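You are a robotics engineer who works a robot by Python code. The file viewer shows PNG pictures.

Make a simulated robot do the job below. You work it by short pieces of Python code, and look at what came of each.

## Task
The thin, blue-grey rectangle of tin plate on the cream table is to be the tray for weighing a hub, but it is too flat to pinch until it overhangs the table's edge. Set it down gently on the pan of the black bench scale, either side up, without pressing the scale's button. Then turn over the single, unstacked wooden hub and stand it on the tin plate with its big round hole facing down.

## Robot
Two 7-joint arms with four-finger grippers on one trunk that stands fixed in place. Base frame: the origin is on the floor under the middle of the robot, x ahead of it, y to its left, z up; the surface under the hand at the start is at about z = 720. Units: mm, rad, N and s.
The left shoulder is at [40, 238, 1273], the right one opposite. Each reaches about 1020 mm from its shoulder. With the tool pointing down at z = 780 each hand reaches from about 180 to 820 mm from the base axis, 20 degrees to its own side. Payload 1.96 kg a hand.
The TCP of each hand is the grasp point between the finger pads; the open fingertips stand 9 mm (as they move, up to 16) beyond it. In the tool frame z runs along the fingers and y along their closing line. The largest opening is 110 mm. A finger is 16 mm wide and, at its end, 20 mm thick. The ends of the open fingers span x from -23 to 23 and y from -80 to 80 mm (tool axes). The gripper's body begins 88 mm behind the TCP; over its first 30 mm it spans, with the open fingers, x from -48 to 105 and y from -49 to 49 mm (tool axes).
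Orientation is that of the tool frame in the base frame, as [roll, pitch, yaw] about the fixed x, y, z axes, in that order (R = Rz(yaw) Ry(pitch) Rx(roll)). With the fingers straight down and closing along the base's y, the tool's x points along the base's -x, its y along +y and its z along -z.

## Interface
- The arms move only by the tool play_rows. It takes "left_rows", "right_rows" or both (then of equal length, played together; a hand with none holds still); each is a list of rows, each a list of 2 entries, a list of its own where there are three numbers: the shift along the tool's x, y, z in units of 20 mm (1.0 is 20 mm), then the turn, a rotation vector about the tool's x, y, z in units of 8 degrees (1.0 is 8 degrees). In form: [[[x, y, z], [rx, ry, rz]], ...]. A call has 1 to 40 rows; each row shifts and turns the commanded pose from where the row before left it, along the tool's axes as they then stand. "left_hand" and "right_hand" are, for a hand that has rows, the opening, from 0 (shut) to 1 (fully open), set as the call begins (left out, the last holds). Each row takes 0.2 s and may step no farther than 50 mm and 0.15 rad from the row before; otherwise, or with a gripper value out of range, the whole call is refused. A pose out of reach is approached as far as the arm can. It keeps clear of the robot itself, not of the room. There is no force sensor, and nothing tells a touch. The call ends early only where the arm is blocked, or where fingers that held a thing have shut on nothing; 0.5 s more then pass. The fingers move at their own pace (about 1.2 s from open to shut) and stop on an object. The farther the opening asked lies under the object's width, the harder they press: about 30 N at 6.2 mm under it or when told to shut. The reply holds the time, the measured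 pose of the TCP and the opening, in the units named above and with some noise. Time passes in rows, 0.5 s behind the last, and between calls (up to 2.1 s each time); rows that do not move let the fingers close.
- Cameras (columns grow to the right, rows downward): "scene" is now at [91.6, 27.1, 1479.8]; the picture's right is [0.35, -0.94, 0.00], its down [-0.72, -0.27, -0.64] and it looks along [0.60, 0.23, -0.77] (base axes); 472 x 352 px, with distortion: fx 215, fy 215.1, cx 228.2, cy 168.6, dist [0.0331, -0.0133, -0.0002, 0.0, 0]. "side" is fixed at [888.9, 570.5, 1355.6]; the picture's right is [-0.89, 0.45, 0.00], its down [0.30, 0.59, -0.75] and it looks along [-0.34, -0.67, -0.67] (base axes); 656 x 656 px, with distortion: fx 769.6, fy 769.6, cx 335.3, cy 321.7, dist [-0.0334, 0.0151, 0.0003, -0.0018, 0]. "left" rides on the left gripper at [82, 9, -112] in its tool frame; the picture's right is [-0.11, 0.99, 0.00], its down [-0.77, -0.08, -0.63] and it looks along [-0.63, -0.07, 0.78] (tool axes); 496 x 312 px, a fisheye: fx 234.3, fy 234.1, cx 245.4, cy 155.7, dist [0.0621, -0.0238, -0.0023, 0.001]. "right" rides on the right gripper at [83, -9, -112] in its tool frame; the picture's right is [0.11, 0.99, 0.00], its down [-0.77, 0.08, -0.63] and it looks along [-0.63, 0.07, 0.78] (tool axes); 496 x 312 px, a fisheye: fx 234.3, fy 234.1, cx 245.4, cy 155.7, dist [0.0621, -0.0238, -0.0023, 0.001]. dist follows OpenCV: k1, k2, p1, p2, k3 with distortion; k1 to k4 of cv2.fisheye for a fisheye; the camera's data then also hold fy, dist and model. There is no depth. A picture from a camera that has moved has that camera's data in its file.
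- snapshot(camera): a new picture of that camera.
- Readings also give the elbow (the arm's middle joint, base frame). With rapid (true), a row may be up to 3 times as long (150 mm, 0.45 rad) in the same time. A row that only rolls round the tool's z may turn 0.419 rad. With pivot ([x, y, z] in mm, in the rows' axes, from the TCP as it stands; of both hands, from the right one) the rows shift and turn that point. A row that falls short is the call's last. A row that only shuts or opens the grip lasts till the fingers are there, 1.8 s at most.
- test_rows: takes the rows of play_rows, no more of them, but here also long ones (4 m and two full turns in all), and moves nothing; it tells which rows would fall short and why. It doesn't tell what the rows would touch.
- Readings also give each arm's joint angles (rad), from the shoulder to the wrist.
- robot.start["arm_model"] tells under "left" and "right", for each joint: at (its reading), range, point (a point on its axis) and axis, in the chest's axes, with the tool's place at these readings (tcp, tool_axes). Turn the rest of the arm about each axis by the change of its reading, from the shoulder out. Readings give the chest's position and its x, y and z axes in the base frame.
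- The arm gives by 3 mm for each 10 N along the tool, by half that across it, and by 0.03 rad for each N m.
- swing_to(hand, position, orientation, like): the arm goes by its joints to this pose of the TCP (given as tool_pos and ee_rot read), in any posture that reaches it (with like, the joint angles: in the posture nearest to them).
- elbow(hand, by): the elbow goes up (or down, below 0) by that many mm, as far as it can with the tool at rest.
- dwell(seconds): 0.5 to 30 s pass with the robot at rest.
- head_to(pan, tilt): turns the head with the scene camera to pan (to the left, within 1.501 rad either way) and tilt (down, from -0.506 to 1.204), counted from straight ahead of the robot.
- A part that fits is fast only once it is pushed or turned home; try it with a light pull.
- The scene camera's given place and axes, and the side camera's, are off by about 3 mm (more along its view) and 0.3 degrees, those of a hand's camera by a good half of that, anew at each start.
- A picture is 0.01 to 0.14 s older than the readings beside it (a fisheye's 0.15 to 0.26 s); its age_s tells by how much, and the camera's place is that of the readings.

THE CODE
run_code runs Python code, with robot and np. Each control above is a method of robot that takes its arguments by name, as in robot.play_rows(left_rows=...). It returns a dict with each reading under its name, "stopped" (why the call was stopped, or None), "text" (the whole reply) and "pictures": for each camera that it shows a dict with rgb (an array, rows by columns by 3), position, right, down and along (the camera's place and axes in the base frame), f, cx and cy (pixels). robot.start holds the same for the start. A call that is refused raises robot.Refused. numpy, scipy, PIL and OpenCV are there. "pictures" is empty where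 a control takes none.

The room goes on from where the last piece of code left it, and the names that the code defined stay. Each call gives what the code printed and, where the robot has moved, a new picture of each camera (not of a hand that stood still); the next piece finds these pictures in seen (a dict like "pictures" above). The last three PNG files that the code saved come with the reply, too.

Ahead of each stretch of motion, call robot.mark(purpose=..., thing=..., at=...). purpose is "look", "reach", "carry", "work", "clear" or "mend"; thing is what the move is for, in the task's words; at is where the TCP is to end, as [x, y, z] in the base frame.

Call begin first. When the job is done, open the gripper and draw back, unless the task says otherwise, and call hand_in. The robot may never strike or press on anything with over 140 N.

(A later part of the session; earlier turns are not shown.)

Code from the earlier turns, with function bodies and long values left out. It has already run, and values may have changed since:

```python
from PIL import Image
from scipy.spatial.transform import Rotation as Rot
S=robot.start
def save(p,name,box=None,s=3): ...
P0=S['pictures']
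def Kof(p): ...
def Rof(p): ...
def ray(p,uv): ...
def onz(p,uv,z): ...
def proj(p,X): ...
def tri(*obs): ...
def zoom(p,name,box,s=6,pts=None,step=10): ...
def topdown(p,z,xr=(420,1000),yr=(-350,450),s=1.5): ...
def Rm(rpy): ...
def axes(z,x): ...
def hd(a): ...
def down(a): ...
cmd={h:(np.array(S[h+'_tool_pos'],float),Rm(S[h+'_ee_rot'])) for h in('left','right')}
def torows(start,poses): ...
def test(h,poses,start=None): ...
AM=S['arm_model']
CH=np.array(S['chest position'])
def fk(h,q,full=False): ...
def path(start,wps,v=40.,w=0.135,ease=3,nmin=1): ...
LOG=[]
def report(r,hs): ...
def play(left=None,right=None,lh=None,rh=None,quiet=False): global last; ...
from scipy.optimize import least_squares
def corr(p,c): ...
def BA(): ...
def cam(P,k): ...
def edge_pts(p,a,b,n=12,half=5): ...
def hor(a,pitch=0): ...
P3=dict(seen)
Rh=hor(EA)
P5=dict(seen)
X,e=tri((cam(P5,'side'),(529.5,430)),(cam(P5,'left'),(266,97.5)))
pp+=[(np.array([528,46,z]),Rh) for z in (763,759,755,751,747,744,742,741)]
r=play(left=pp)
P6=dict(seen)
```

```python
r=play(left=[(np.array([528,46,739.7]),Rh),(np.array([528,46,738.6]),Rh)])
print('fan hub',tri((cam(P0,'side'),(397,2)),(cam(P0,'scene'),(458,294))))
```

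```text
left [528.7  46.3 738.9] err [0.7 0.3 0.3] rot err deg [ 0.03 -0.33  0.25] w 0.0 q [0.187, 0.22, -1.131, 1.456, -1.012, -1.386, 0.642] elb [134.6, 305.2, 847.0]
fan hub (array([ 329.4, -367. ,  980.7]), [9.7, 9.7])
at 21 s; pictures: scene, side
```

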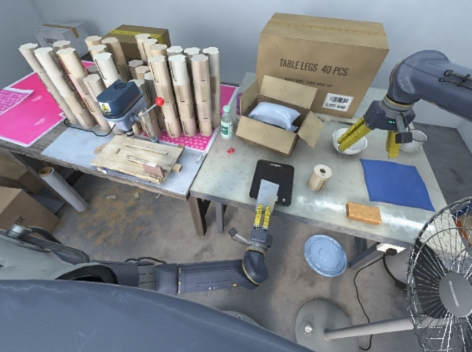

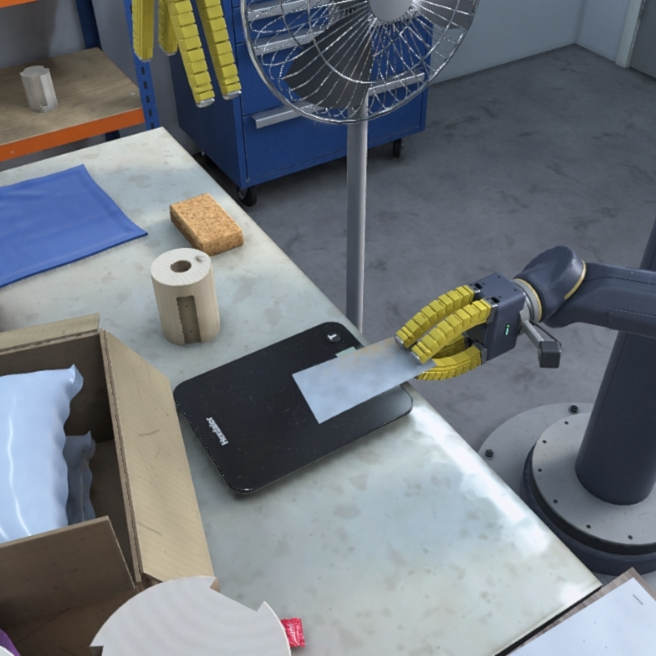

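```python
robot.mark(purpose='clear',thing='tin plate',at=[485,42,745])
r=play(left=[cmd['left']],lh=34)
zoom(P0['scene'],'a.png',(372,180,472,352),6)
zoom(P0['side'],'b.png',(225,0,495,150),5)
```

```text
left [528.7  46.2 738.9] err [0.7 0.2 0.3] rot err deg [ 0.03 -0.33  0.25] w 35.2 q [0.187, 0.22, -1.131, 1.456, -1.012, -1.386, 0.642] elb [134.6, 305.2, 847.0]
at 22 s; pictures: scene, left, side, a.png, b.png
```

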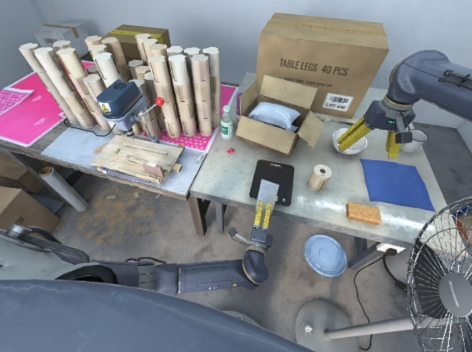

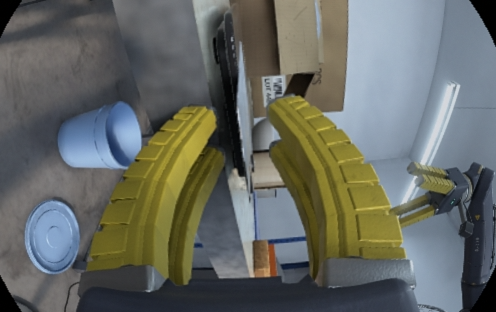

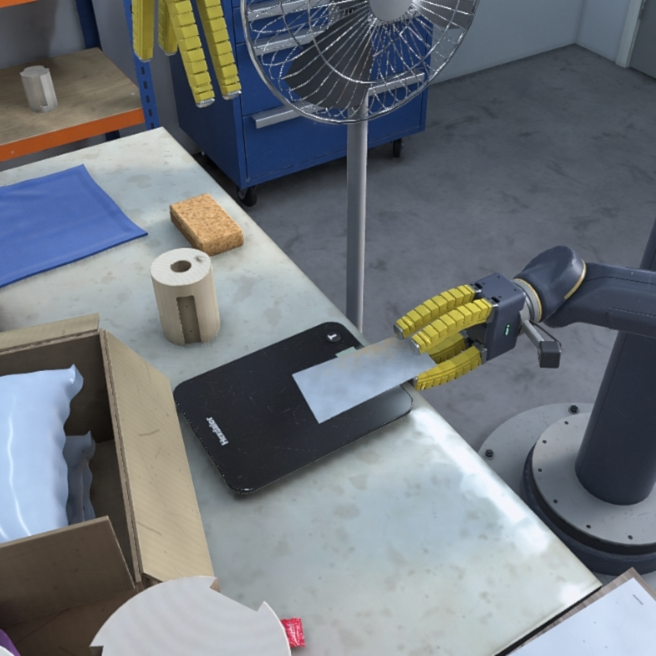

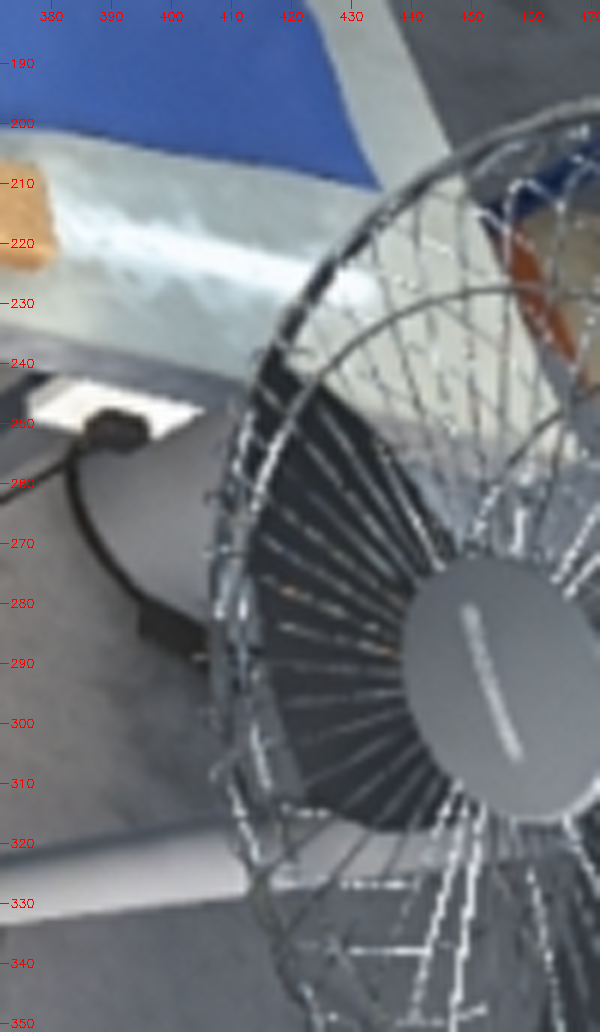

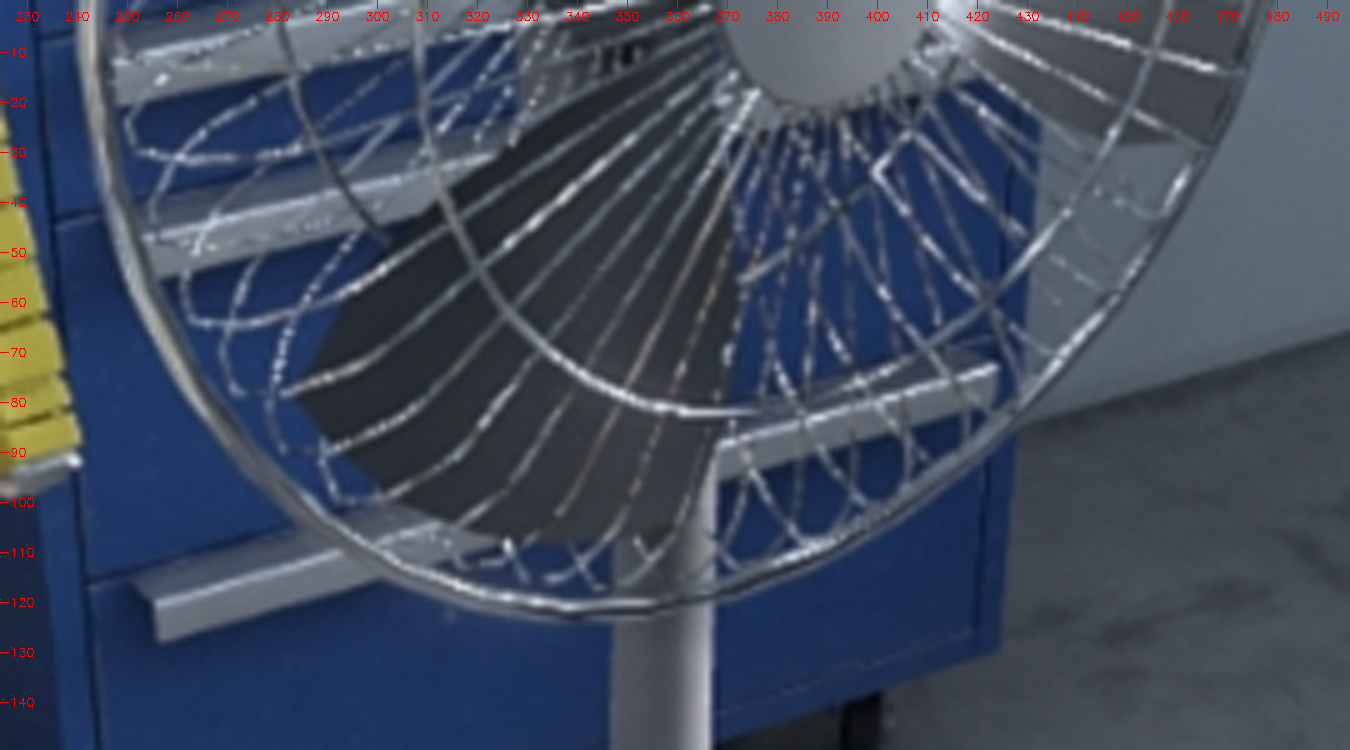

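```python
P7=dict(seen)
rs=[(242,2),(243,25),(250,50),(265,77),(286,100),(310,115),(340,122),(370,118),(400,105),(430,80),(452,53),(468,25),(476,2)]
rc=[(470,197.5),(455,203),(440,211),(426,223),(416,240),(409,262),(407,285),(409,308),(415,330),(422,348)]
hs=[(369,2),(373,14),(381,20),(392,20),(403,14),(410,3)]
hc=[(451,272),(442,277),(438.5,290),(443,305),(452,314),(462,317),(470,313),(465,278)]
sdc,scc=cam(P0,'side'),cam(P0,'scene')
def fr_(x):
    c=x[:3];n=np.array([np.cos(x[3])*np.cos(x[4]),np.sin(x[3])*np.cos(x[4]),np.sin(x[4])]);out=[]
    for p,L,cc,R in((sdc,rs,c,x[5]),(scc,rc,c,x[5]),(sdc,hs,c+n*x[6],x[7]),(scc,hc,c+n*x[6],x[7])):
        for uv in L:
            o,d=ray(p,uv);X=o+d*((cc-o)@n)/(d@n);out.append(np.linalg.norm(X-cc)-R)
    return out
s=least_squares(fr_,[340,-420,980,1.7,0,190,55,40]);FAN=s.x;print(s.x,np.degrees(s.x[3:5]),np.abs(s.fun).max())
for r_ in LOG: print(r_['left_tool_pos'],r_['left_joint angles'],r_['left_elbow'])
```

```text
[ 335.698 -408.274  989.516    1.668    0.013  207.831   43.779   40.303] [95.57   0.734] 2.370416030379971
[672.5, 240.5, 751.3] [0.833, 0.401, -0.894, 1.148, 1.435, -1.888, -0.969] [360.3, 389.1, 1005.5]
[677.2, 240.6, 735.8] [0.827, 0.382, -0.892, 1.094, 1.398, -1.836, -1.011] [364.6, 378.3, 1004.9]
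[583.2, 241.5, 735.5] [0.663, 0.532, -0.887, 1.501, 1.452, -1.95, -0.157] [297.7, 443.8, 974.4]
[465.6, 230.4, 721.1] [0.042, 0.586, -1.089, 1.641, -1.061, -1.365, 0.855] [72.0, 456.1, 888.2]
[501.3, 239.3, 717.9] [0.098, 0.576, -1.075, 1.585, -1.051, -1.307, 0.857] [94.7, 452.2, 888.8]
[501.2, 239.2, 718.3] [0.098, 0.578, -1.075, 1.587, -1.051, -1.309, 0.855] [94.7, 452.2, 888.8]
[504.7, 205.3, 771.8] [0.11, 0.572, -1.068, 1.754, -0.949, -1.34, 0.67] [99.6, 453.0, 888.9]
[529.2, 46.1, 740.4] [0.188, 0.222, -1.129, 1.463, -1.009, -1.386, 0.637] [136.8, 304.6, 844.6]
[528.7, 46.3, 738.9] [0.187, 0.22, -1.131, 1.456, -1.012, -1.386, 0.642] [134.6, 305.2, 847.0]
[528.7, 46.2, 738.9] [0.187, 0.22, -1.131, 1.456, -1.012, -1.386, 0.642] [134.6, 305.2, 847.0]
at 22 s; pictures: none, as the robot has not moved
```

```python
def fkax(h,q):
    m=AM[h];R=np.eye(3);t=np.zeros(3);pts=[];ax=[]
    for i in range(7):
        a=np.array(m['axis'][i]);a/=np.linalg.norm(a);c=np.array(m['point'][i]);pts.append(R@c+t+CH);ax.append(R@a)
        Ri=Rot.from_rotvec(a*(q[i]-m['at'][i])).as_matrix();t=t+R@(c-Ri@c);R=R@Ri
    p=R@np.array(m['tcp'])+t+CH;T=R@np.array(m['tool_axes']).T;pts=np.array(pts);ax=np.array(ax)
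    J=np.vstack([np.cross(ax,p-pts).T/1000,ax.T]);return p,T,pts,J
def ik(h,q,p,R,W=np.ones(7),it=30):
    q=np.array(q,float)
    for _ in range(it):
        a,T,pts,J=fkax(h,q);e=np.r_[(p-a)/1000,Rot.from_matrix(R@T.T).as_rotvec()]
        if np.abs(e).max()<1e-4:break
        dq=W*(J.T@np.linalg.solve((J*W)@J.T+1e-5*np.eye(6),e));q+=dq*min(1,.3/np.abs(dq).max())
    return q
def swivel(h,q):
    _,_,pts,_=fkax(h,q);s,e,w=pts[1],pts[3],pts[5];n=(w-s)/np.linalg.norm(w-s);d=np.array([0,0,-1.]);d-=n*(d@n);d/=np.linalg.norm(d);o=np.cross(n,d)*(1 if h=='left' else -1)
    return np.degrees(np.arctan2((e-s)@o,(e-s)@d))
prev=S
for r_ in LOG:
    q=np.array(prev['left_joint angles']);q1=np.array(r_['left_joint angles']);a=fk('left',q);b=fk('left',q1);s0=swivel('left',q)
    for p,R in path((a[0],Rot.from_matrix(a[1]).as_matrix()),[(b[0],Rot.from_matrix(b[1]).as_matrix())],v=15,w=.08): q=ik('left',q,p,R)
    print('sw start %.1f minnorm %.1f real %.1f'%(s0,swivel('left',q),swivel('left',q1)),q,q1,'dt',round(r_['clock']-prev['clock'],1));prev=r_
print(swivel('right',S['right_joint angles']))
```

```text
sw start 76.2 minnorm 58.8 real 54.8 [ 0.862  0.421 -0.967  1.148  1.468 -1.843 -0.963] [ 0.833  0.401 -0.894  1.148  1.435 -1.888 -0.969] dt 4.3
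sw start 54.8 minnorm 54.4 real 54.4 [ 0.827  0.382 -0.892  1.094  1.398 -1.836 -1.011] [ 0.827  0.382 -0.892  1.094  1.398 -1.836 -1.011] dt 1.5
sw start 54.4 minnorm 56.7 real 57.2 [ 0.659  0.529 -0.878  1.501  1.45  -1.956 -0.158] [ 0.663  0.532 -0.887  1.501  1.452 -1.95  -0.157] dt 2.8
sw start 57.2 minnorm 53.8 real 59.3 [-0.021  0.554 -0.981  1.641 -1.147 -1.269  0.813] [ 0.042  0.586 -1.089  1.641 -1.061 -1.365  0.855] dt 3.8
sw start 59.3 minnorm 62.0 real 61.6 [ 0.103  0.578 -1.084  1.585 -1.044 -1.314  0.861] [ 0.098  0.576 -1.075  1.585 -1.051 -1.307  0.857] dt 1.2
sw start 61.6 minnorm 61.7 real 61.8 [ 0.098  0.578 -1.075  1.587 -1.051 -1.309  0.855] [ 0.098  0.578 -1.075  1.587 -1.051 -1.309  0.855] dt 1.0
sw start 61.8 minnorm 54.1 real 54.4 [ 0.106  0.57  -1.062  1.754 -0.953 -1.335  0.667] [ 0.11   0.572 -1.068  1.754 -0.949 -1.34   0.67 ] dt 1.7
sw start 54.4 minnorm 29.4 real 29.2 [ 0.191  0.223 -1.134  1.463 -1.004 -1.39   0.639] [ 0.188  0.222 -1.129  1.463 -1.009 -1.386  0.637] dt 3.9
sw start 29.2 minnorm 29.0 real 29.0 [ 0.187  0.22  -1.131  1.456 -1.012 -1.386  0.642] [ 0.187  0.22  -1.131  1.456 -1.012 -1.386  0.642] dt 0.8
sw start 29.0 minnorm 29.0 real 29.0 [ 0.187  0.22  -1.131  1.456 -1.012 -1.386  0.642] [ 0.187  0.22  -1.131  1.456 -1.012 -1.386  0.642] dt 0.7
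90.16353256542305
at 22 s; pictures: none, as the robot has not moved
```

```python
fc=FAN[:3];fn=np.array([np.cos(FAN[3]),np.sin(FAN[3]),0])
def dfan(X):
    X=np.atleast_2d(X)-fc;a=X@fn;rr=np.linalg.norm(X-np.outer(a,fn),axis=1)
    d1=np.hypot(np.maximum(np.abs(a)-46,0),np.maximum(rr-210,0))
    return d1
def clear(q):
    p,T,pts,_=fkax('right',q);t=np.linspace(0,1,20)[:,None]
    return [round(float(dfan(a+(b-a)*t).min())) for a,b in((pts[1],pts[3]),(pts[3],pts[5]),(pts[5],p))]
def sim(h,q,pp,show=1):
    out=[]
    for i,(p,R) in enumerate(pp):
        q=ik(h,q,p,R);out.append(q)
        if show and (i%show==0 or i==len(pp)-1): print(i,np.round(p),'q',q.round(2),'elb',fkax(h,q)[2][3].round(),'sw %.0f'%swivel(h,q),clear(q) if h=='right' else '')
    return q
qr=np.array(S['right_joint angles']);print(clear(qr))
HUB=np.array([735.5,-133.8,813.8])
for a in (202,262):
    print('--',a)
    pp=path(cmd['right'],[([735,-134,870],down(a)),([735,-134,790],down(a))]);q=sim('right',qr,pp,2)
print('-- scale')
pp=path(cmd['right'],[([625,30,900],down(270)),([615,49,752],down(275)),([715,49,752],down(275)),([715,20,860],down(275)),([735,-134,860],down(262)),([735,-134,790],down(262))]);q=sim('right',qr,pp,2)
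```

```text
[59, 71, 203]
-- 202
0 [ 688. -190. 1004.] q [ 1.51  0.52 -1.57  1.38  2.11 -1.85  1.29] elb [ 440. -429. 1248.] sw 90 [54, 68, 212]
2 [ 713. -160.  960.] q [ 1.43  0.41 -1.55  1.23  2.03 -1.81  1.14] elb [ 454. -386. 1216.] sw 88 [31, 46, 251]
4 [ 733. -136.  896.] q [ 1.34  0.31 -1.52  1.04  1.92 -1.74  0.93] elb [ 460. -341. 1174.] sw 85 [18, 18, 282]
6 [ 735. -134.  825.] q [ 1.24  0.25 -1.51  0.91  1.81 -1.63  0.77] elb [ 454. -317. 1133.] sw 84 [33, 33, 285]
8 [ 735. -134.  790.] q [ 1.2   0.22 -1.5   0.82  1.77 -1.56  0.7 ] elb [ 449. -302. 1114.] sw 83 [49, 49, 285]
-- 262
0 [ 685. -192. 1012.] q [ 1.52  0.53 -1.57  1.39  2.13 -1.87  1.27] elb [ 438. -433. 1252.] sw 90 [58, 71, 209]
2 [ 700. -175. 1005.] q [ 1.49  0.47 -1.53  1.32  2.1  -1.89  1.05] elb [ 448. -410. 1240.] sw 87 [49, 64, 232]
4 [ 715. -158.  984.] q [ 1.43  0.41 -1.48  1.23  2.05 -1.9   0.76] elb [ 455. -385. 1218.] sw 84 [33, 49, 254]
6 [ 726. -145.  952.] q [ 1.37  0.36 -1.43  1.14  1.98 -1.89  0.46] elb [ 458. -362. 1191.] sw 81 [17, 28, 271]
8 [ 733. -137.  913.] q [ 1.3   0.31 -1.39  1.06  1.89 -1.86  0.14] elb [ 457. -343. 1163.] sw 78 [9, 9, 282]
10 [ 735. -134.  867.] q [ 1.23  0.27 -1.36  0.99  1.79 -1.79 -0.18] elb [ 452. -327. 1134.] sw 76 [23, 23, 285]
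12 [ 735. -134.  803.] q [ 1.16  0.22 -1.35  0.86  1.69 -1.67 -0.3 ] elb [ 444. -305. 1103.] sw 75 [46, 46, 285]
13 [ 735. -134.  790.] q [ 1.14  0.21 -1.35  0.82  1.68 -1.65 -0.33] elb [ 443. -299. 1097.] sw 75 [52, 52, 285]
-- scale
0 [ 680. -185. 1012.] q [ 1.52  0.52 -1.57  1.42  2.13 -1.86  1.29] elb [ 439. -432. 1253.] sw 90 [58, 72, 210]
2 [ 668. -135. 1007.] q [ 1.5   0.45 -1.56  1.44  2.11 -1.88  1.18] elb [ 451. -402. 1245.] sw 89 [53, 70, 244]
4 [656. -81. 994.] q [ 1.46  0.37 -1.53  1.44  2.08 -1.9   1.01] elb [ 462. -366. 1229.] sw 87 [46, 62, 286]
6 [645. -37. 974.] q [ 1.41  0.29 -1.5   1.42  2.03 -1.91  0.81] elb [ 468. -333. 1206.] sw 84 [45, 51, 323]
8 [636.  -2. 947.] q [ 1.35  0.22 -1.47  1.39  1.97 -1.92  0.58] elb [ 469. -303. 1179.] sw 81 [53, 53, 354]
10 [628.  23. 914.] q [ 1.28  0.17 -1.45  1.35  1.9  -1.92  0.33] elb [ 464. -280. 1150.] sw 77 [69, 69, 376]
12 [621.  39. 855.] q [ 1.18  0.12 -1.44  1.29  1.77 -1.86  0.14] elb [ 451. -261. 1107.] sw 74 [90, 90, 389]
14 [616.  47. 778.] q [ 1.07  0.07 -1.44  1.16  1.61 -1.74 -0.02] elb [ 431. -238. 1062.] sw 71 [114, 114, 396]
16 [667.  49. 752.] q [ 1.07 -0.05 -1.39  0.81  1.56 -1.63 -0.31] elb [ 428. -185. 1065.] sw 69 [159, 167, 411]
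18 [715.  45. 782.] q [ 1.14 -0.16 -1.33  0.5   1.58 -1.61 -0.52] elb [ 436. -137. 1101.] sw 67 [180, 214, 424]
20 [715.  25. 857.] q [ 1.2  -0.02 -1.3   0.82  1.69 -1.82 -0.29] elb [ 455. -199. 1121.] sw 68 [151, 151, 406]
22 [723. -52. 860.] q [ 1.19  0.13 -1.29  0.94  1.72 -1.85 -0.21] elb [ 455. -266. 1118.] sw 70 [84, 84, 343]
24 [ 734. -129.  860.] q [ 1.19  0.25 -1.27  0.97  1.74 -1.84 -0.2 ] elb [ 448. -319. 1118.] sw 71 [32, 32, 288]
26 [ 735. -134.  803.] q [ 1.13  0.22 -1.27  0.86  1.64 -1.72 -0.3 ] elb [ 440. -302. 1092.] sw 70 [49, 49, 285]
27 [ 735. -134.  790.] q [ 1.11  0.2  -1.27  0.82  1.62 -1.69 -0.33] elb [ 439. -297. 1087.] sw 70 [55, 55, 285]
at 22 s; pictures: none, as the robot has not moved
```

```python
def raise_elbow(h,q,by):
    q=np.array(q,float);p,T,pts,J=fkax(h,q);z0=pts[3][2];rg=np.array(AM[h]['range'])
    for _ in range(400):
        _,_,pts,J=fkax(h,q)
        if abs(pts[3][2]-z0)>=abs(by):break
        n=np.linalg.svd(J)[2][-1]*.02
        if (fkax(h,q+n)[2][3][2]-pts[3][2])*by<0:n=-n
        q2=ik(h,q+n,p,T)
        if (q2<rg[:,0]).any() or (q2>rg[:,1]).any():break
        q=q2
    return q
for by in (60,100,130,160): q=raise_elbow('right',qr,by);print(by,q,fkax('right',q)[2][3],swivel('right',q),clear(q))
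q=raise_elbow('right',qr,150)
H=np.array([570,80,1030.]);d=hd(82)
RH=axes(d,[0,0,-1])
pp=path(cmd['right'],[([625,30,900],down(265)),([608,47,753],down(274))]);q=sim('right',q,pp,3)
print('slide');pp=path(pp[-1],[([708,47,753],down(274))]);q=sim('right',q,pp,3)
print('to hub');pp=path(pp[-1],[([708,30,850],down(274)),([733,-125,865],down(262)),([735,-134,787],down(262))]);q=sim('right',q,pp,2)
print('to H');pp=path(pp[-1],[([725,-125,860],down(262)),(H-20*d,RH)]);q=sim('right',q,pp,2)
print('back');pp=path(pp[-1],[(H-150*d,RH)]);q=sim('right',q,pp,2)
ql=np.array(last['left_joint angles'])
for ang in (-90,-30,30,90):
    LH=axes(-d,hd(-8)*np.cos(np.radians(ang))+np.array([0,0,np.sin(np.radians(ang))]))
    print('left',ang)
    pp=path(cmd['left'],[([485,45,742],Rh),([490,110,850],Rh),(H+130*d,LH),(H+20*d,LH)]);q=sim('left',ql,pp,6)
    pp=path(pp[-1],[([700,47,900],down(-8-ang)),([705,47,805],down(-8-ang))]);q=sim('left',q,pp,6)
```

```text
60 [ 1.704  0.515 -1.898  1.412  2.203 -1.592  1.185] [ 438.19  -429.336 1315.449] 106.08458896836363 [103, 131, 203]
100 [ 1.816  0.47  -2.107  1.412  2.278 -1.422  1.087] [ 439.174 -413.611 1355.034] 116.95674138049168 [128, 166, 203]
130 [ 1.896  0.418 -2.27   1.412  2.358 -1.29   0.997] [ 439.487 -395.247 1384.977] 125.91670244727804 [148, 187, 203]
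160 [ 1.974  0.345 -2.447  1.412  2.474 -1.151  0.877] [ 439.306 -368.605 1415.427] 136.23938238393586 [168, 207, 203]
0 [ 680. -184. 1012.] q [ 1.95  0.36 -2.38  1.41  2.43 -1.2   0.9 ] elb [ 442. -371. 1405.] sw 132 [162, 203, 211]
3 [ 664. -100. 1000.] q [ 1.9   0.25 -2.29  1.43  2.37 -1.22  0.72] elb [ 459. -325. 1391.] sw 130 [164, 209, 271]
6 [647. -27. 968.] q [ 1.8   0.15 -2.2   1.4   2.29 -1.24  0.48] elb [ 474. -279. 1356.] sw 126 [160, 198, 332]
9 [631.  20. 921.] q [ 1.69  0.08 -2.13  1.35  2.18 -1.25  0.18] elb [ 482. -248. 1308.] sw 121 [152, 177, 373]
12 [615.  43. 830.] q [ 1.52  0.03 -2.13  1.27  2.04 -1.2  -0.03] elb [ 481. -222. 1234.] sw 117 [140, 150, 392]
15 [608.  47. 753.] q [ 1.38 -0.01 -2.15  1.14  1.95 -1.14 -0.14] elb [ 471. -205. 1172.] sw 115 [145, 146, 395]
slide
0 [619.  47. 753.] q [ 1.37 -0.02 -2.14  1.09  1.97 -1.16 -0.18] elb [ 469. -201. 1168.] sw 114 [148, 150, 397]
3 [697.  47. 753.] q [ 1.27 -0.16 -2.03  0.56  2.12 -1.3  -0.53] elb [ 448. -140. 1130.] sw 109 [180, 210, 419]
4 [708.  47. 753.] q [ 1.24 -0.21 -2.    0.41  2.14 -1.34 -0.62] elb [ 438. -117. 1121.] sw 107 [189, 234, 424]
to hub
0 [708.  47. 766.] q [ 1.27 -0.18 -2.01  0.5   2.14 -1.34 -0.57] elb [ 447. -130. 1133.] sw 108 [184, 220, 423]
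2 [708.  40. 828.] q [ 1.41 -0.08 -2.01  0.76  2.16 -1.37 -0.42] elb [ 470. -173. 1187.] sw 110 [167, 180, 417]
4 [715. -19. 859.] q [ 1.48  0.06 -2.02  0.93  2.17 -1.36 -0.34] elb [ 480. -235. 1219.] sw 112 [127, 133, 367]
6 [727. -93. 864.] q [ 1.5   0.18 -2.03  0.98  2.17 -1.35 -0.34] elb [ 478. -289. 1228.] sw 113 [88, 94, 311]
8 [ 735. -133.  825.] q [ 1.44  0.21 -2.03  0.91  2.14 -1.31 -0.39] elb [ 473. -302. 1200.] sw 113 [64, 65, 286]
10 [ 735. -134.  787.] q [ 1.37  0.18 -2.03  0.81  2.12 -1.27 -0.45] elb [ 469. -289. 1171.] sw 113 [64, 64, 285]
to H
0 [ 734. -133.  800.] q [ 1.39  0.19 -2.03  0.86  2.13 -1.28 -0.42] elb [ 470. -294. 1181.] sw 113 [62, 62, 285]
2 [ 725. -125.  862.] q [ 1.51  0.25 -2.04  1.04  2.15 -1.32 -0.31] elb [ 474. -318. 1231.] sw 114 [70, 78, 284]
4 [ 709. -109.  906.] q [ 1.53  0.4  -1.93  1.24  2.16 -1.17 -0.37] elb [ 458. -384. 1245.] sw 107 [54, 74, 253]
6 [689. -87. 946.] q [ 1.5   0.53 -1.8   1.4   2.18 -1.01 -0.46] elb [ 437. -434. 1236.] sw 101 [45, 55, 219]
8 [665. -59. 980.] q [ 1.41  0.62 -1.67  1.53  2.21 -0.85 -0.57] elb [ 414. -468. 1210.] sw 94 [20, 25, 185]
10 [ 637.  -26. 1007.] q [ 1.28  0.66 -1.52  1.64  2.26 -0.68 -0.72] elb [ 393. -486. 1167.] sw 87 [0, 0, 157]
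12 [ 605.   14. 1024.] q [ 1.07  0.65 -1.34  1.72  2.32 -0.54 -0.93] elb [ 370. -481. 1102.] sw 78 [0, 0, 148]
14 [ 574.   52. 1030.] q [ 0.86  0.57 -1.15  1.76  2.39 -0.49 -1.14] elb [ 342. -454. 1029.] sw 67 [0, 0, 169]
15 [ 567.   60. 1030.] q [ 0.81  0.55 -1.11  1.76  2.4  -0.49 -1.18] elb [ 334. -445. 1012.] sw 64 [0, 0, 177]
back
0 [ 566.   49. 1030.] q [ 0.8   0.57 -1.1   1.77  2.41 -0.5  -1.18] elb [ 328. -453. 1012.] sw 64 [0, 0, 166]
2 [ 558.   -4. 1030.] q [ 0.74  0.66 -1.02  1.81  2.5  -0.59 -1.21] elb [ 299. -489. 1014.] sw 65 [0, 0, 113]
4 [ 551.  -58. 1030.] q [ 0.68  0.75 -0.94  1.82  2.59 -0.69 -1.24] elb [ 270. -522. 1020.] sw 67 [0, 0, 60]
5 [ 549.  -69. 1030.] q [ 0.67  0.77 -0.93  1.83  2.61 -0.71 -1.25] elb [ 264. -528. 1021.] sw 67 [0, 0, 50]
left -90
0 [515.  45. 739.] q [ 0.16  0.23 -1.13  1.49 -1.01 -1.4   0.63] elb [125. 310. 843.] sw 28 
6 [496. 127. 880.] q [ 0.15  0.55 -1.03  2.15 -0.57 -1.32  0.26] elb [114. 446. 888.] sw 44 
12 [537. 176. 970.] q [ 0.6   1.04 -1.06  2.25  0.43 -0.61  0.09] elb [ 193.  605. 1076.] sw 82 
18 [ 580.  205. 1022.] q [ 1.87  0.79 -2.67  1.69  0.49  1.03  0.04] elb [ 358.  540. 1338.] sw 139 
24 [ 575.  113. 1030.] q [ 1.71  0.56 -2.58  1.5   0.36  1.45  0.15] elb [ 423.  460. 1296.] sw 140 
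25 [ 573.  100. 1030.] q [ 1.7   0.55 -2.58  1.51  0.38  1.42  0.15] elb [ 427.  454. 1296.] sw 140 
0 [ 578.   97. 1030.] q [ 1.73  0.53 -2.59  1.51  0.39  1.39  0.18] elb [ 429.  448. 1305.] sw 141 
6 [656.  62. 996.] q [ 1.96  0.14 -2.9   1.38  0.44  1.02  0.6 ] elb [ 458.  292. 1410.] sw 164 
12 [699.  47. 908.] q [ 1.87 -0.4  -3.35  1.15  0.3   0.91  1.12] elb [ 441.   70. 1363.] sw -162 
16 [705.  47. 805.] q [ 1.63 -0.42 -3.45  0.94  0.27  0.88  1.22] elb [ 450.   68. 1264.] sw -160 
left -30
0 [515.  45. 739.] q [ 0.16  0.23 -1.13  1.49 -1.01 -1.4   0.63] elb [125. 310. 843.] sw 28 
6 [497. 129. 885.] q [ 0.19  0.62 -1.1   2.12 -0.69 -1.24  0.29] elb [126. 470. 905.] sw 52 
12 [550. 185. 986.] q [ 0.54  1.06 -1.01  2.06 -0.7   0.01  0.41] elb [ 178.  610. 1075.] sw 85 
18 [ 588.  209. 1030.] q [ 0.85  0.84 -1.    1.37 -0.87  1.5  -0.01] elb [ 290.  547. 1077.] sw 75 
22 [ 573.  100. 1030.] q [ 0.84  0.72 -1.02  1.51 -0.86  1.25  0.16] elb [ 313.  509. 1052.] sw 70 
0 [ 578.   97. 1030.] q [ 0.87  0.72 -1.04  1.51 -0.89  1.24  0.19] elb [ 320.  508. 1059.] sw 71 
6 [656.  62. 996.] q [ 1.32  0.57 -1.45  1.38 -1.4   1.25  0.63] elb [ 418.  450. 1180.] sw 84 
12 [699.  47. 908.] q [ 1.53  0.21 -1.9   1.15 -1.83  1.43  0.89] elb [ 478.  301. 1243.] sw 106 
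16 [705.  47. 805.] q [ 1.37  0.12 -1.94  0.94 -1.87  1.34  0.85] elb [ 472.  258. 1175.] sw 107 
left 30
0 [515.  45. 739.] q [ 0.16  0.23 -1.13  1.49 -1.01 -1.4   0.63] elb [125. 310. 843.] sw 28 
6 [497. 129. 885.] q [ 0.21  0.62 -1.15  2.06 -0.85 -1.26  0.34] elb [131. 471. 906.] sw 54 
12 [550. 185. 986.] q [ 0.73  1.06 -1.39  1.95 -1.91 -0.56  1.3 ] elb [ 209.  607. 1094.] sw 97 
18 [ 588.  209. 1030.] q [ 1.32  0.88 -1.84  1.37 -2.6  -1.43  2.52] elb [ 334.  559. 1189.] sw 108 
22 [ 573.  100. 1030.] q [ 1.33  0.77 -1.84  1.51 -2.67 -1.15  2.39] elb [ 367.  524. 1182.] sw 105 
0 [ 578.   97. 1030.] q [ 1.36  0.76 -1.86  1.51 -2.7  -1.13  2.41] elb [ 371.  521. 1191.] sw 105 
6 [656.  62. 996.] q [ 1.76  0.45 -2.29  1.38 -3.11 -0.88  2.77] elb [ 445.  409. 1330.] sw 126 
12 [699.  47. 908.] q [ 1.85 -0.1  -2.78  1.15 -3.31 -0.87  3.2 ] elb [ 471.  183. 1363.] sw 161 
16 [705.  47. 805.] q [ 1.63 -0.16 -2.85  0.94 -3.34 -0.86  3.21] elb [ 476.  157. 1266.] sw 163 
left 90
0 [515.  45. 739.] q [ 0.16  0.23 -1.13  1.49 -1.01 -1.4   0.63] elb [125. 310. 843.] sw 28 
6 [496. 127. 880.] q [ 0.19  0.57 -1.15  1.99 -0.95 -1.34  0.36] elb [127. 450. 893.] sw 49 
12 [537. 176. 970.] q [ 0.6   0.93 -1.4   1.88 -1.64 -1.    0.7 ] elb [ 207.  573. 1035.] sw 94 
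18 [ 580.  205. 1022.] q [ 1.1   0.95 -1.67  1.52 -2.42 -1.22  1.37] elb [ 290.  580. 1141.] sw 104 
24 [ 575.  113. 1030.] q [ 1.28  0.79 -1.76  1.5  -2.73 -1.18  1.41] elb [ 357.  531. 1171.] sw 102 
25 [ 573.  100. 1030.] q [ 1.28  0.78 -1.76  1.51 -2.74 -1.15  1.39] elb [ 361.  526. 1170.] sw 101 
0 [ 578.   97. 1030.] q [ 1.31  0.77 -1.78  1.51 -2.77 -1.12  1.41] elb [ 366.  523. 1178.] sw 102 
6 [656.  62. 996.] q [ 1.73  0.48 -2.22  1.38 -3.2  -0.89  1.79] elb [ 443.  417. 1317.] sw 122 
12 [699.  47. 908.] q [ 1.83 -0.06 -2.71  1.15 -3.42 -0.9   2.23] elb [ 473.  197. 1357.] sw 156 
16 [705.  47. 805.] q [ 1.62 -0.13 -2.77  0.94 -3.45 -0.89  2.23] elb [ 478.  169. 1262.] sw 158
at 22 s; pictures: none, as the robot has not moved
```

```python
def side(yaw,pitch,roll):
    """tool along yaw, pitched down; roll 0 = camera up, -90 = camera left, -180 = camera down"""
    z=hd(yaw)*np.cos(np.radians(pitch))+np.array([0,0,-np.sin(np.radians(pitch))])
    return axes(z,[0,0,1])@Rot.from_rotvec([0,0,np.radians(roll)]).as_matrix()
pp=path(cmd['right'],[([672,-110,1035],down(205)),([645,10,1010],down(235)),([615,45,880],down(265)),([608,47,753],down(274))]);q=sim('right',qr,pp,2)
print('slide');pp=path(pp[-1],[([708,47,753],down(274))]);q=sim('right',q,pp,9)
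print('up');pp=path(pp[-1],[([700,40,1050],down(274)),([700,40,955],down(274)),([712,47,812],down(274))]);q=sim('right',q,pp,3)
print('left')
pp=path(cmd['left'],[([485,42,742],Rh),([500,10,820],side(-10,6,-70)),([670,-90,805],side(-35,12,0)),([735,-134,788],side(-35,12,0))]);q=sim('left',ql,pp,3)
pp=path(pp[-1],[([730,-125,850],side(-35,12,0)),([715,-50,900],side(-30,0,-90)),([700,40,910],side(-26,-12,-180))]);q=sim('left',q,pp,3)
# pad geometry
l3=cam(P3,'left');Rt=Rm(LOG[3]['left_ee_rot']);pt=np.array(LOG[3]['left_tool_pos'])
def intool(p,uv,x,Rt,pt):
    o,d=ray(p,uv);o=Rt.T@(o-pt);d=Rt.T@d;return (o+d*(x-o[0])/d[0]).round(1)
print(intool(l3,(200.5,125.5),7,Rt,pt),intool(l3,(197,110),23,Rt,pt),intool(l3,(209.5,161),-23,Rt,pt),intool(l3,(283.5,114),7,Rt,pt))
print('flap corner',tri((cam(P0,'right'),(288,165)),(cam(P0,'scene'),(312.5,147.7))),'front flap',tri((cam(P0,'side'),(169.5,378)),(cam(P0,'scene'),(287.7,153.7))))
zoom(P3['left'],'a.png',(130,95,230,215),9)
```

```text
0 [ 681. -184. 1017.] q [ 1.53  0.52 -1.58  1.41  2.14 -1.87  1.3 ] elb [ 440. -430. 1256.] sw 90 [61, 75, 212]
2 [ 674. -124. 1034.] q [ 1.55  0.43 -1.56  1.41  2.16 -1.91  1.21] elb [ 456. -392. 1263.] sw 89 [67, 89, 257]
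4 [ 662.  -55. 1030.] q [ 1.52  0.31 -1.53  1.39  2.15 -1.93  1.07] elb [ 471. -342. 1254.] sw 87 [74, 90, 313]
6 [ 648.    2. 1015.] q [ 1.48  0.21 -1.5   1.36  2.11 -1.95  0.89] elb [ 478. -298. 1236.] sw 85 [86, 94, 361]
8 [633.  28. 976.] q [ 1.4   0.16 -1.47  1.37  2.03 -1.95  0.68] elb [ 476. -279. 1199.] sw 81 [84, 85, 382]
10 [618.  43. 904.] q [ 1.26  0.13 -1.45  1.35  1.87 -1.92  0.41] elb [ 463. -265. 1141.] sw 77 [85, 85, 393]
12 [611.  46. 829.] q [ 1.13  0.11 -1.44  1.27  1.71 -1.84  0.18] elb [ 444. -254. 1089.] sw 73 [97, 97, 395]
14 [608.  47. 766.] q [ 1.04  0.08 -1.44  1.17  1.59 -1.74 -0.  ] elb [ 426. -240. 1053.] sw 70 [113, 113, 395]
15 [608.  47. 753.] q [ 1.03  0.07 -1.44  1.14  1.56 -1.71 -0.04] elb [ 422. -236. 1047.] sw 70 [117, 117, 395]
slide
0 [619.  47. 753.] q [ 1.03  0.05 -1.43  1.09  1.56 -1.7  -0.08] elb [ 423. -229. 1050.] sw 70 [124, 124, 397]
4 [708.  47. 753.] q [ 1.12 -0.2  -1.34  0.41  1.55 -1.53 -0.57] elb [ 427. -120. 1091.] sw 67 [186, 232, 424]
up
0 [708.  47. 766.] q [ 1.12 -0.16 -1.34  0.5   1.56 -1.58 -0.5 ] elb [ 432. -135. 1092.] sw 67 [180, 216, 423]
3 [706.  45. 868.] q [ 1.21 -0.04 -1.31  0.84  1.71 -1.85 -0.21] elb [ 455. -191. 1125.] sw 68 [155, 159, 421]
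6 [703.  42. 983.] q [ 1.35  0.02 -1.29  1.    1.93 -2.07 -0.01] elb [ 474. -215. 1185.] sw 70 [137, 139, 417]
9 [ 700.   40. 1003.] q [ 1.38  0.03 -1.29  1.03  1.98 -2.1   0.03] elb [ 476. -220. 1196.] sw 71 [134, 137, 414]
12 [703.  42. 888.] q [ 1.22 -0.01 -1.28  0.9   1.73 -1.91 -0.16] elb [ 458. -201. 1130.] sw 67 [149, 149, 417]
15 [712.  47. 812.] q [ 1.15 -0.11 -1.28  0.65  1.59 -1.72 -0.38] elb [ 442. -158. 1104.] sw 65 [171, 193, 425]
left
0 [515.  45. 739.] q [ 0.17  0.23 -1.13  1.49 -1.01 -1.4   0.63] elb [125. 310. 843.] sw 28 
3 [490.  27. 787.] q [ 0.19  0.33 -1.22  1.74 -0.88 -1.35  0.25] elb [131. 353. 854.] sw 33 
6 [511.  -2. 820.] q [ 0.35  0.4  -1.34  1.84 -0.7  -1.28 -0.17] elb [191. 379. 880.] sw 46 
9 [550. -27. 817.] q [ 0.54  0.41 -1.48  1.75 -0.67 -1.17 -0.43] elb [257. 382. 913.] sw 60 
12 [605. -54. 812.] q [ 0.75  0.37 -1.64  1.61 -0.61 -1.03 -0.68] elb [327. 369. 960.] sw 74 
15 [672. -91. 805.] q [ 0.96  0.27 -1.81  1.4  -0.55 -0.84 -0.91] elb [ 391.  324. 1016.] sw 87 
18 [ 735. -134.  788.] q [ 0.97  0.09 -1.8   1.04 -0.71 -0.66 -0.77] elb [ 401.  246. 1015.] sw 87 
0 [ 734. -132.  801.] q [ 0.99  0.11 -1.8   1.09 -0.65 -0.68 -0.81] elb [ 405.  255. 1022.] sw 88 
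3 [ 728. -117.  862.] q [ 1.02  0.22 -1.72  1.31 -0.5  -0.71 -0.83] elb [ 412.  301. 1040.] sw 85 
6 [ 723. -100.  880.] q [ 0.92  0.27 -1.54  1.38 -0.6  -0.64 -0.57] elb [ 387.  324. 1010.] sw 75 
9 [720. -81. 891.] q [ 0.8   0.29 -1.35  1.42 -0.7  -0.57 -0.3 ] elb [355. 334. 975.] sw 65 
12 [717. -62. 897.] q [ 0.67  0.29 -1.16  1.45 -0.77 -0.51 -0.05] elb [319. 333. 941.] sw 54 
15 [714. -42. 902.] q [ 0.55  0.26 -0.97  1.48 -0.84 -0.4   0.19] elb [283. 326. 912.] sw 44 
18 [710. -21. 905.] q [ 0.42  0.2  -0.73  1.48 -0.97 -0.17  0.42] elb [240. 304. 882.] sw 31 
21 [706.   1. 908.] q [ 0.32  0.12 -0.52  1.48 -0.95  0.02  0.54] elb [206. 274. 863.] sw 19 
24 [702.  24. 910.] q [ 0.27  0.08 -0.41  1.49 -0.81  0.11  0.68] elb [186. 260. 854.] sw 13 
27 [700.  40. 910.] q [ 0.24  0.07 -0.37  1.5  -0.7   0.14  0.8 ] elb [176. 257. 851.] sw 11 
[  7.  -26.7  12.2] [ 23.  -23.7   2.4] [-23.  -27.   12.9] [ 7.  25.9 17.1]
flap corner (array([839.6, -81. , 825.8]), [0.2, 0.2]) front flap (array([798.4,  11.5, 794.1]), [0.8, 0.8])
at 22 s; pictures: a.png
```

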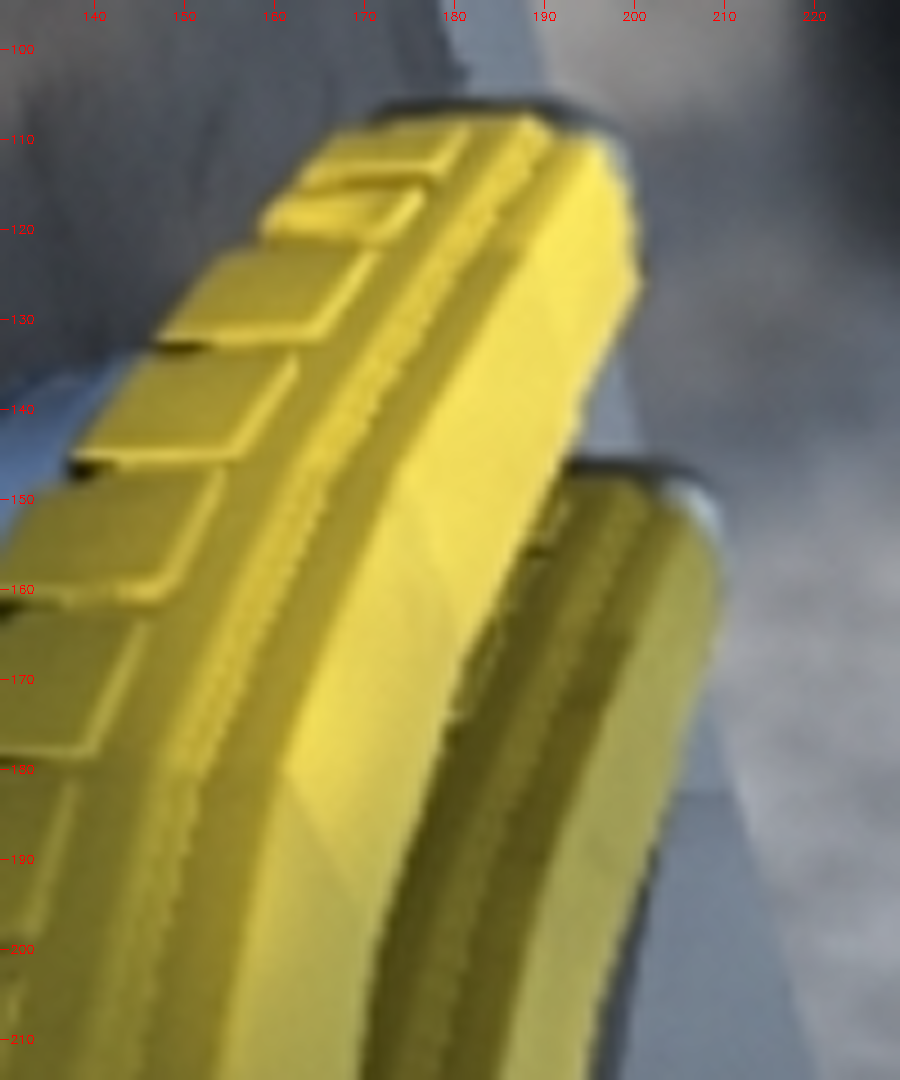

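```python
ppR=path(cmd['right'],[([672,-110,1038],down(203)),([645,10,1012],down(235)),([615,45,880],down(265)),([609,48,770],down(274))],v=36,w=.125)
f1=path(cmd['left'],[([486,42,739],Rh)],v=18,ease=2)
ppL=path(cmd['left'],[([488,42,739],Rh),([472,43,765],side(3,2,-84)),([466,50,825],side(-35,12,0))],v=24,w=.135)
print(len(ppR),len(ppL))
n=max(len(ppR),len(ppL))
ppR=path(cmd['right'],[([672,-110,1038],down(203)),([645,10,1012],down(235)),([615,45,880],down(265)),([609,48,770],down(274))],v=36,w=.125,nmin=n)
def test2(L,R):
    n=max(len(L),len(R));L=L+[L[-1]]*(n-len(L));R=R+[R[-1]]*(n-len(R))
    return robot.test_rows(left_rows=torows(cmd['left'],L),right_rows=torows(cmd['right'],R))['text']
print(test2(ppL,ppR))
q=sim('right',qr,ppR,2)
opn=np.array([[x,y,z] for x in(-23,23) for y in(-80,-55,-17,17,55,80) for z in (16,)])
for p,R in ppL:
    W=p+opn@R.T;m=W[:,0]>505;print(p.round(),W[:,0].max().round(),W[m,2].min().round() if m.any() else None,end='; ')
```

```text
17 18
every row is in reach
0 [ 681. -186. 1016.] q [ 1.53  0.52 -1.58  1.41  2.14 -1.87  1.31] elb [ 439. -431. 1256.] sw 90 [61, 75, 211]
2 [ 676. -136. 1035.] q [ 1.55  0.44 -1.57  1.41  2.17 -1.9   1.26] elb [ 453. -399. 1265.] sw 90 [68, 90, 249]
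4 [ 666.  -76. 1036.] q [ 1.54  0.35 -1.54  1.4   2.17 -1.93  1.14] elb [ 467. -358. 1261.] sw 88 [73, 94, 296]
6 [ 655.  -22. 1026.] q [ 1.51  0.25 -1.52  1.37  2.14 -1.95  0.99] elb [ 476. -317. 1248.] sw 86 [82, 93, 341]
8 [ 644.   13. 1009.] q [ 1.46  0.19 -1.49  1.36  2.1  -1.96  0.82] elb [ 478. -290. 1229.] sw 84 [88, 94, 370]
10 [629.  32. 962.] q [ 1.37  0.16 -1.47  1.37  2.   -1.95  0.62] elb [ 474. -276. 1187.] sw 80 [82, 82, 385]
12 [617.  44. 899.] q [ 1.25  0.13 -1.45  1.34  1.86 -1.91  0.39] elb [ 461. -264. 1137.] sw 76 [85, 85, 393]
14 [611.  47. 835.] q [ 1.14  0.11 -1.44  1.28  1.72 -1.84  0.19] elb [ 445. -254. 1093.] sw 73 [97, 97, 395]
16 [609.  48. 781.] q [ 1.06  0.08 -1.44  1.19  1.62 -1.76  0.02] elb [ 430. -242. 1061.] sw 71 [110, 110, 396]
17 [609.  48. 770.] q [ 1.05  0.08 -1.44  1.17  1.59 -1.74 -0.01] elb [ 427. -239. 1056.] sw 70 [113, 113, 396]
[520.  45. 739.] 538.0 659.0; [505.  43. 739.] 523.0 659.0; [483.  42. 742.] 502.0 None; [473.  43. 762.] 493.0 None; [471.  44. 773.] 488.0 None; [470.  44. 781.] 489.0 None; [469.  45. 788.] 492.0 None; [468.  45. 795.] 495.0 None; [468.  46. 801.] 499.0 None; [467.  47. 807.] 503.0 None; [467.  47. 812.] 507.0 780.0; [467.  48. 816.] 511.0 793.0; [466.  48. 819.] 515.0 763.0; [466.  49. 822.] 519.0 773.0; [466.  49. 823.] 523.0 782.0; [466.  50. 825.] 526.0 791.0; [466.  50. 825.] 528.0 796.0; [466.  50. 825.] 529.0 799.0;
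at 22 s; pictures: scene, side
```

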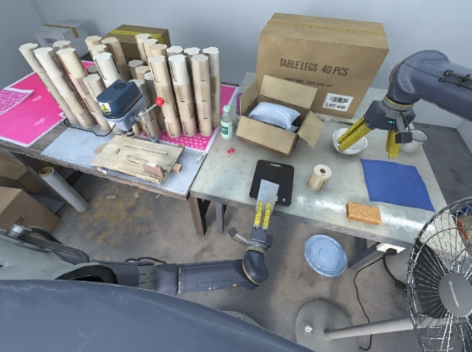

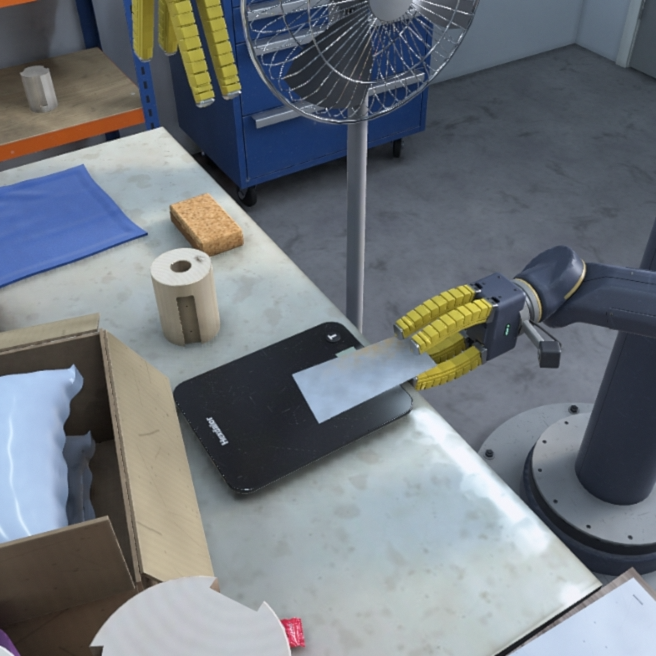

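```python
ppR=path(cmd['right'],[([674,-125,1048],down(200)),([648,10,1025],down(232)),([617,46,880],down(265)),([609,48,770],down(274))],v=36,w=.125,nmin=n)
robot.mark(purpose='reach',thing='tin plate',at=[609,48,753])
r=play(left=ppL[:8],right=ppR[:8],rh=36)
c=clear(r['right_joint angles']);print(c,swivel('right',r['right_joint angles']))
if not r['stopped'] and min(c)>75:
    r=play(left=ppL[8:],right=ppR[8:]);print(clear(r['right_joint angles']))
```

```text
left [467.3  45.1 794.3] err [-1.1 -0.4 -0.8] rot err deg [ 0.21 -0.18  0.29] w 35.2 q [0.244, 0.45, -1.36, 1.791, -0.944, -1.375, 0.026] elb [143.8, 402.2, 873.5]
right [ 649.3    3.  1025.7] err [-0.9 -1.7 -2.4] rot err deg [-0.23 -0.   -0.05] w 36.8 q [1.504, 0.201, -1.511, 1.354, 2.14, -1.965, 0.934] elb [479.6, -294.7, 1244.1]
[94, 103, 363] 85.71617162945289
left [467.   50.9 823.8] err [ 1.   0.9 -1.2] rot err deg [ 0.27 -0.31 -0.07] w 35.2 q [0.717, 0.7, -1.799, 2.044, -0.639, -1.108, -1.059] elb [270.8, 502.2, 996.7]
right [609.   46.1 770.6] err [ 0.  -1.9  0.6] rot err deg [-0.12  0.14 -0.23] w 36.8 q [1.052, 0.077, -1.443, 1.169, 1.599, -1.74, -0.01] elb [429.7, -241.4, 1054.8]
[112, 112, 395]
at 26 s; pictures: scene, right, left, side
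```

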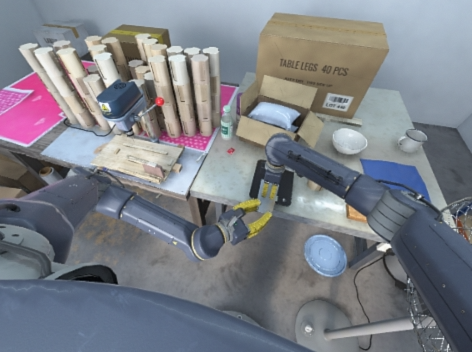

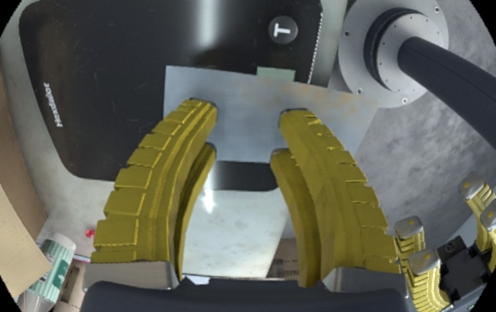

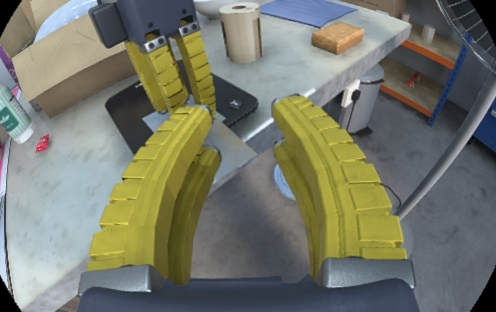

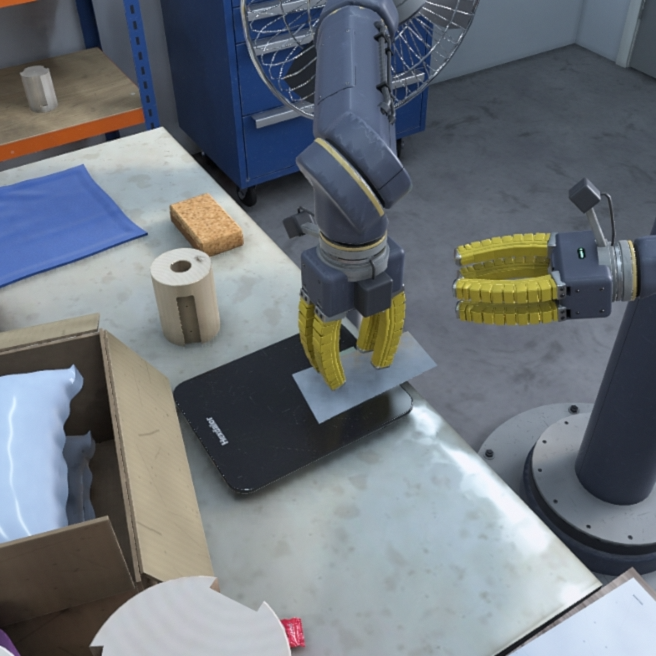

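```python
P8=dict(seen)
Rr=down(274)
r=play(right=[(np.array([x,y,z]),Rr) for x,y,z in ((610,49,765),(612,50,759),(612,50,755),(612,50,752.5),(612,50,750.5))])
```

```text
right [612.7  49.1 752.6] err [ 0.7 -0.9  2.1] rot err deg [-0.12  0.03 -0.34] w 37.3 q [1.033, 0.054, -1.44, 1.108, 1.566, -1.705, -0.056] elb [423.2, -229.3, 1049.8]
at 27 s; pictures: scene, right, side
```

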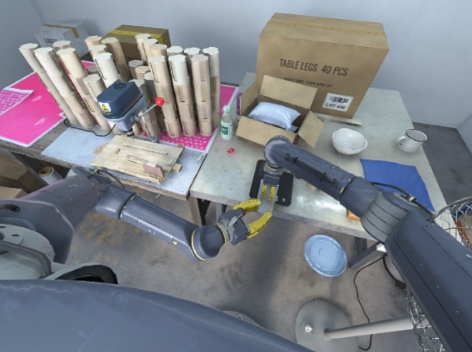

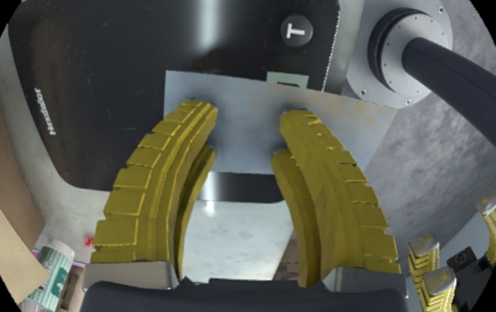

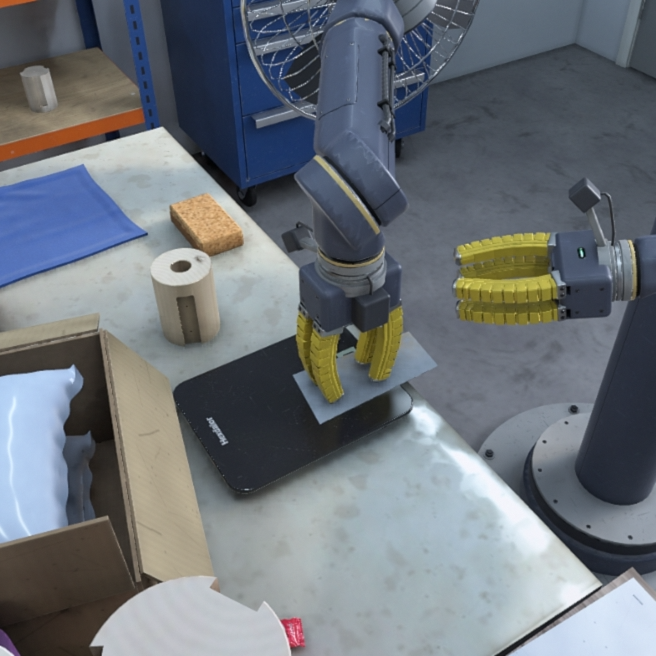

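```python
pp=path(cmd['right'],[([714,47,750.5],Rr)],v=10)
t=test('right',pp)['text'];print(t)
if t.startswith('every'):
    robot.mark(purpose='work',thing='tin plate',at=[714,47,752])
    r=play(right=pp)
```

```text
every row is in reach
right [714.1  47.3 754.2] err [0.1 0.3 3.7] rot err deg [-0.01  0.15 -0.34] w 37.3 q [1.136, -0.278, -1.316, 0.222, 1.539, -1.48, -0.686] elb [420.6, -84.1, 1104.2]
at 30 s; pictures: scene, right, side
```

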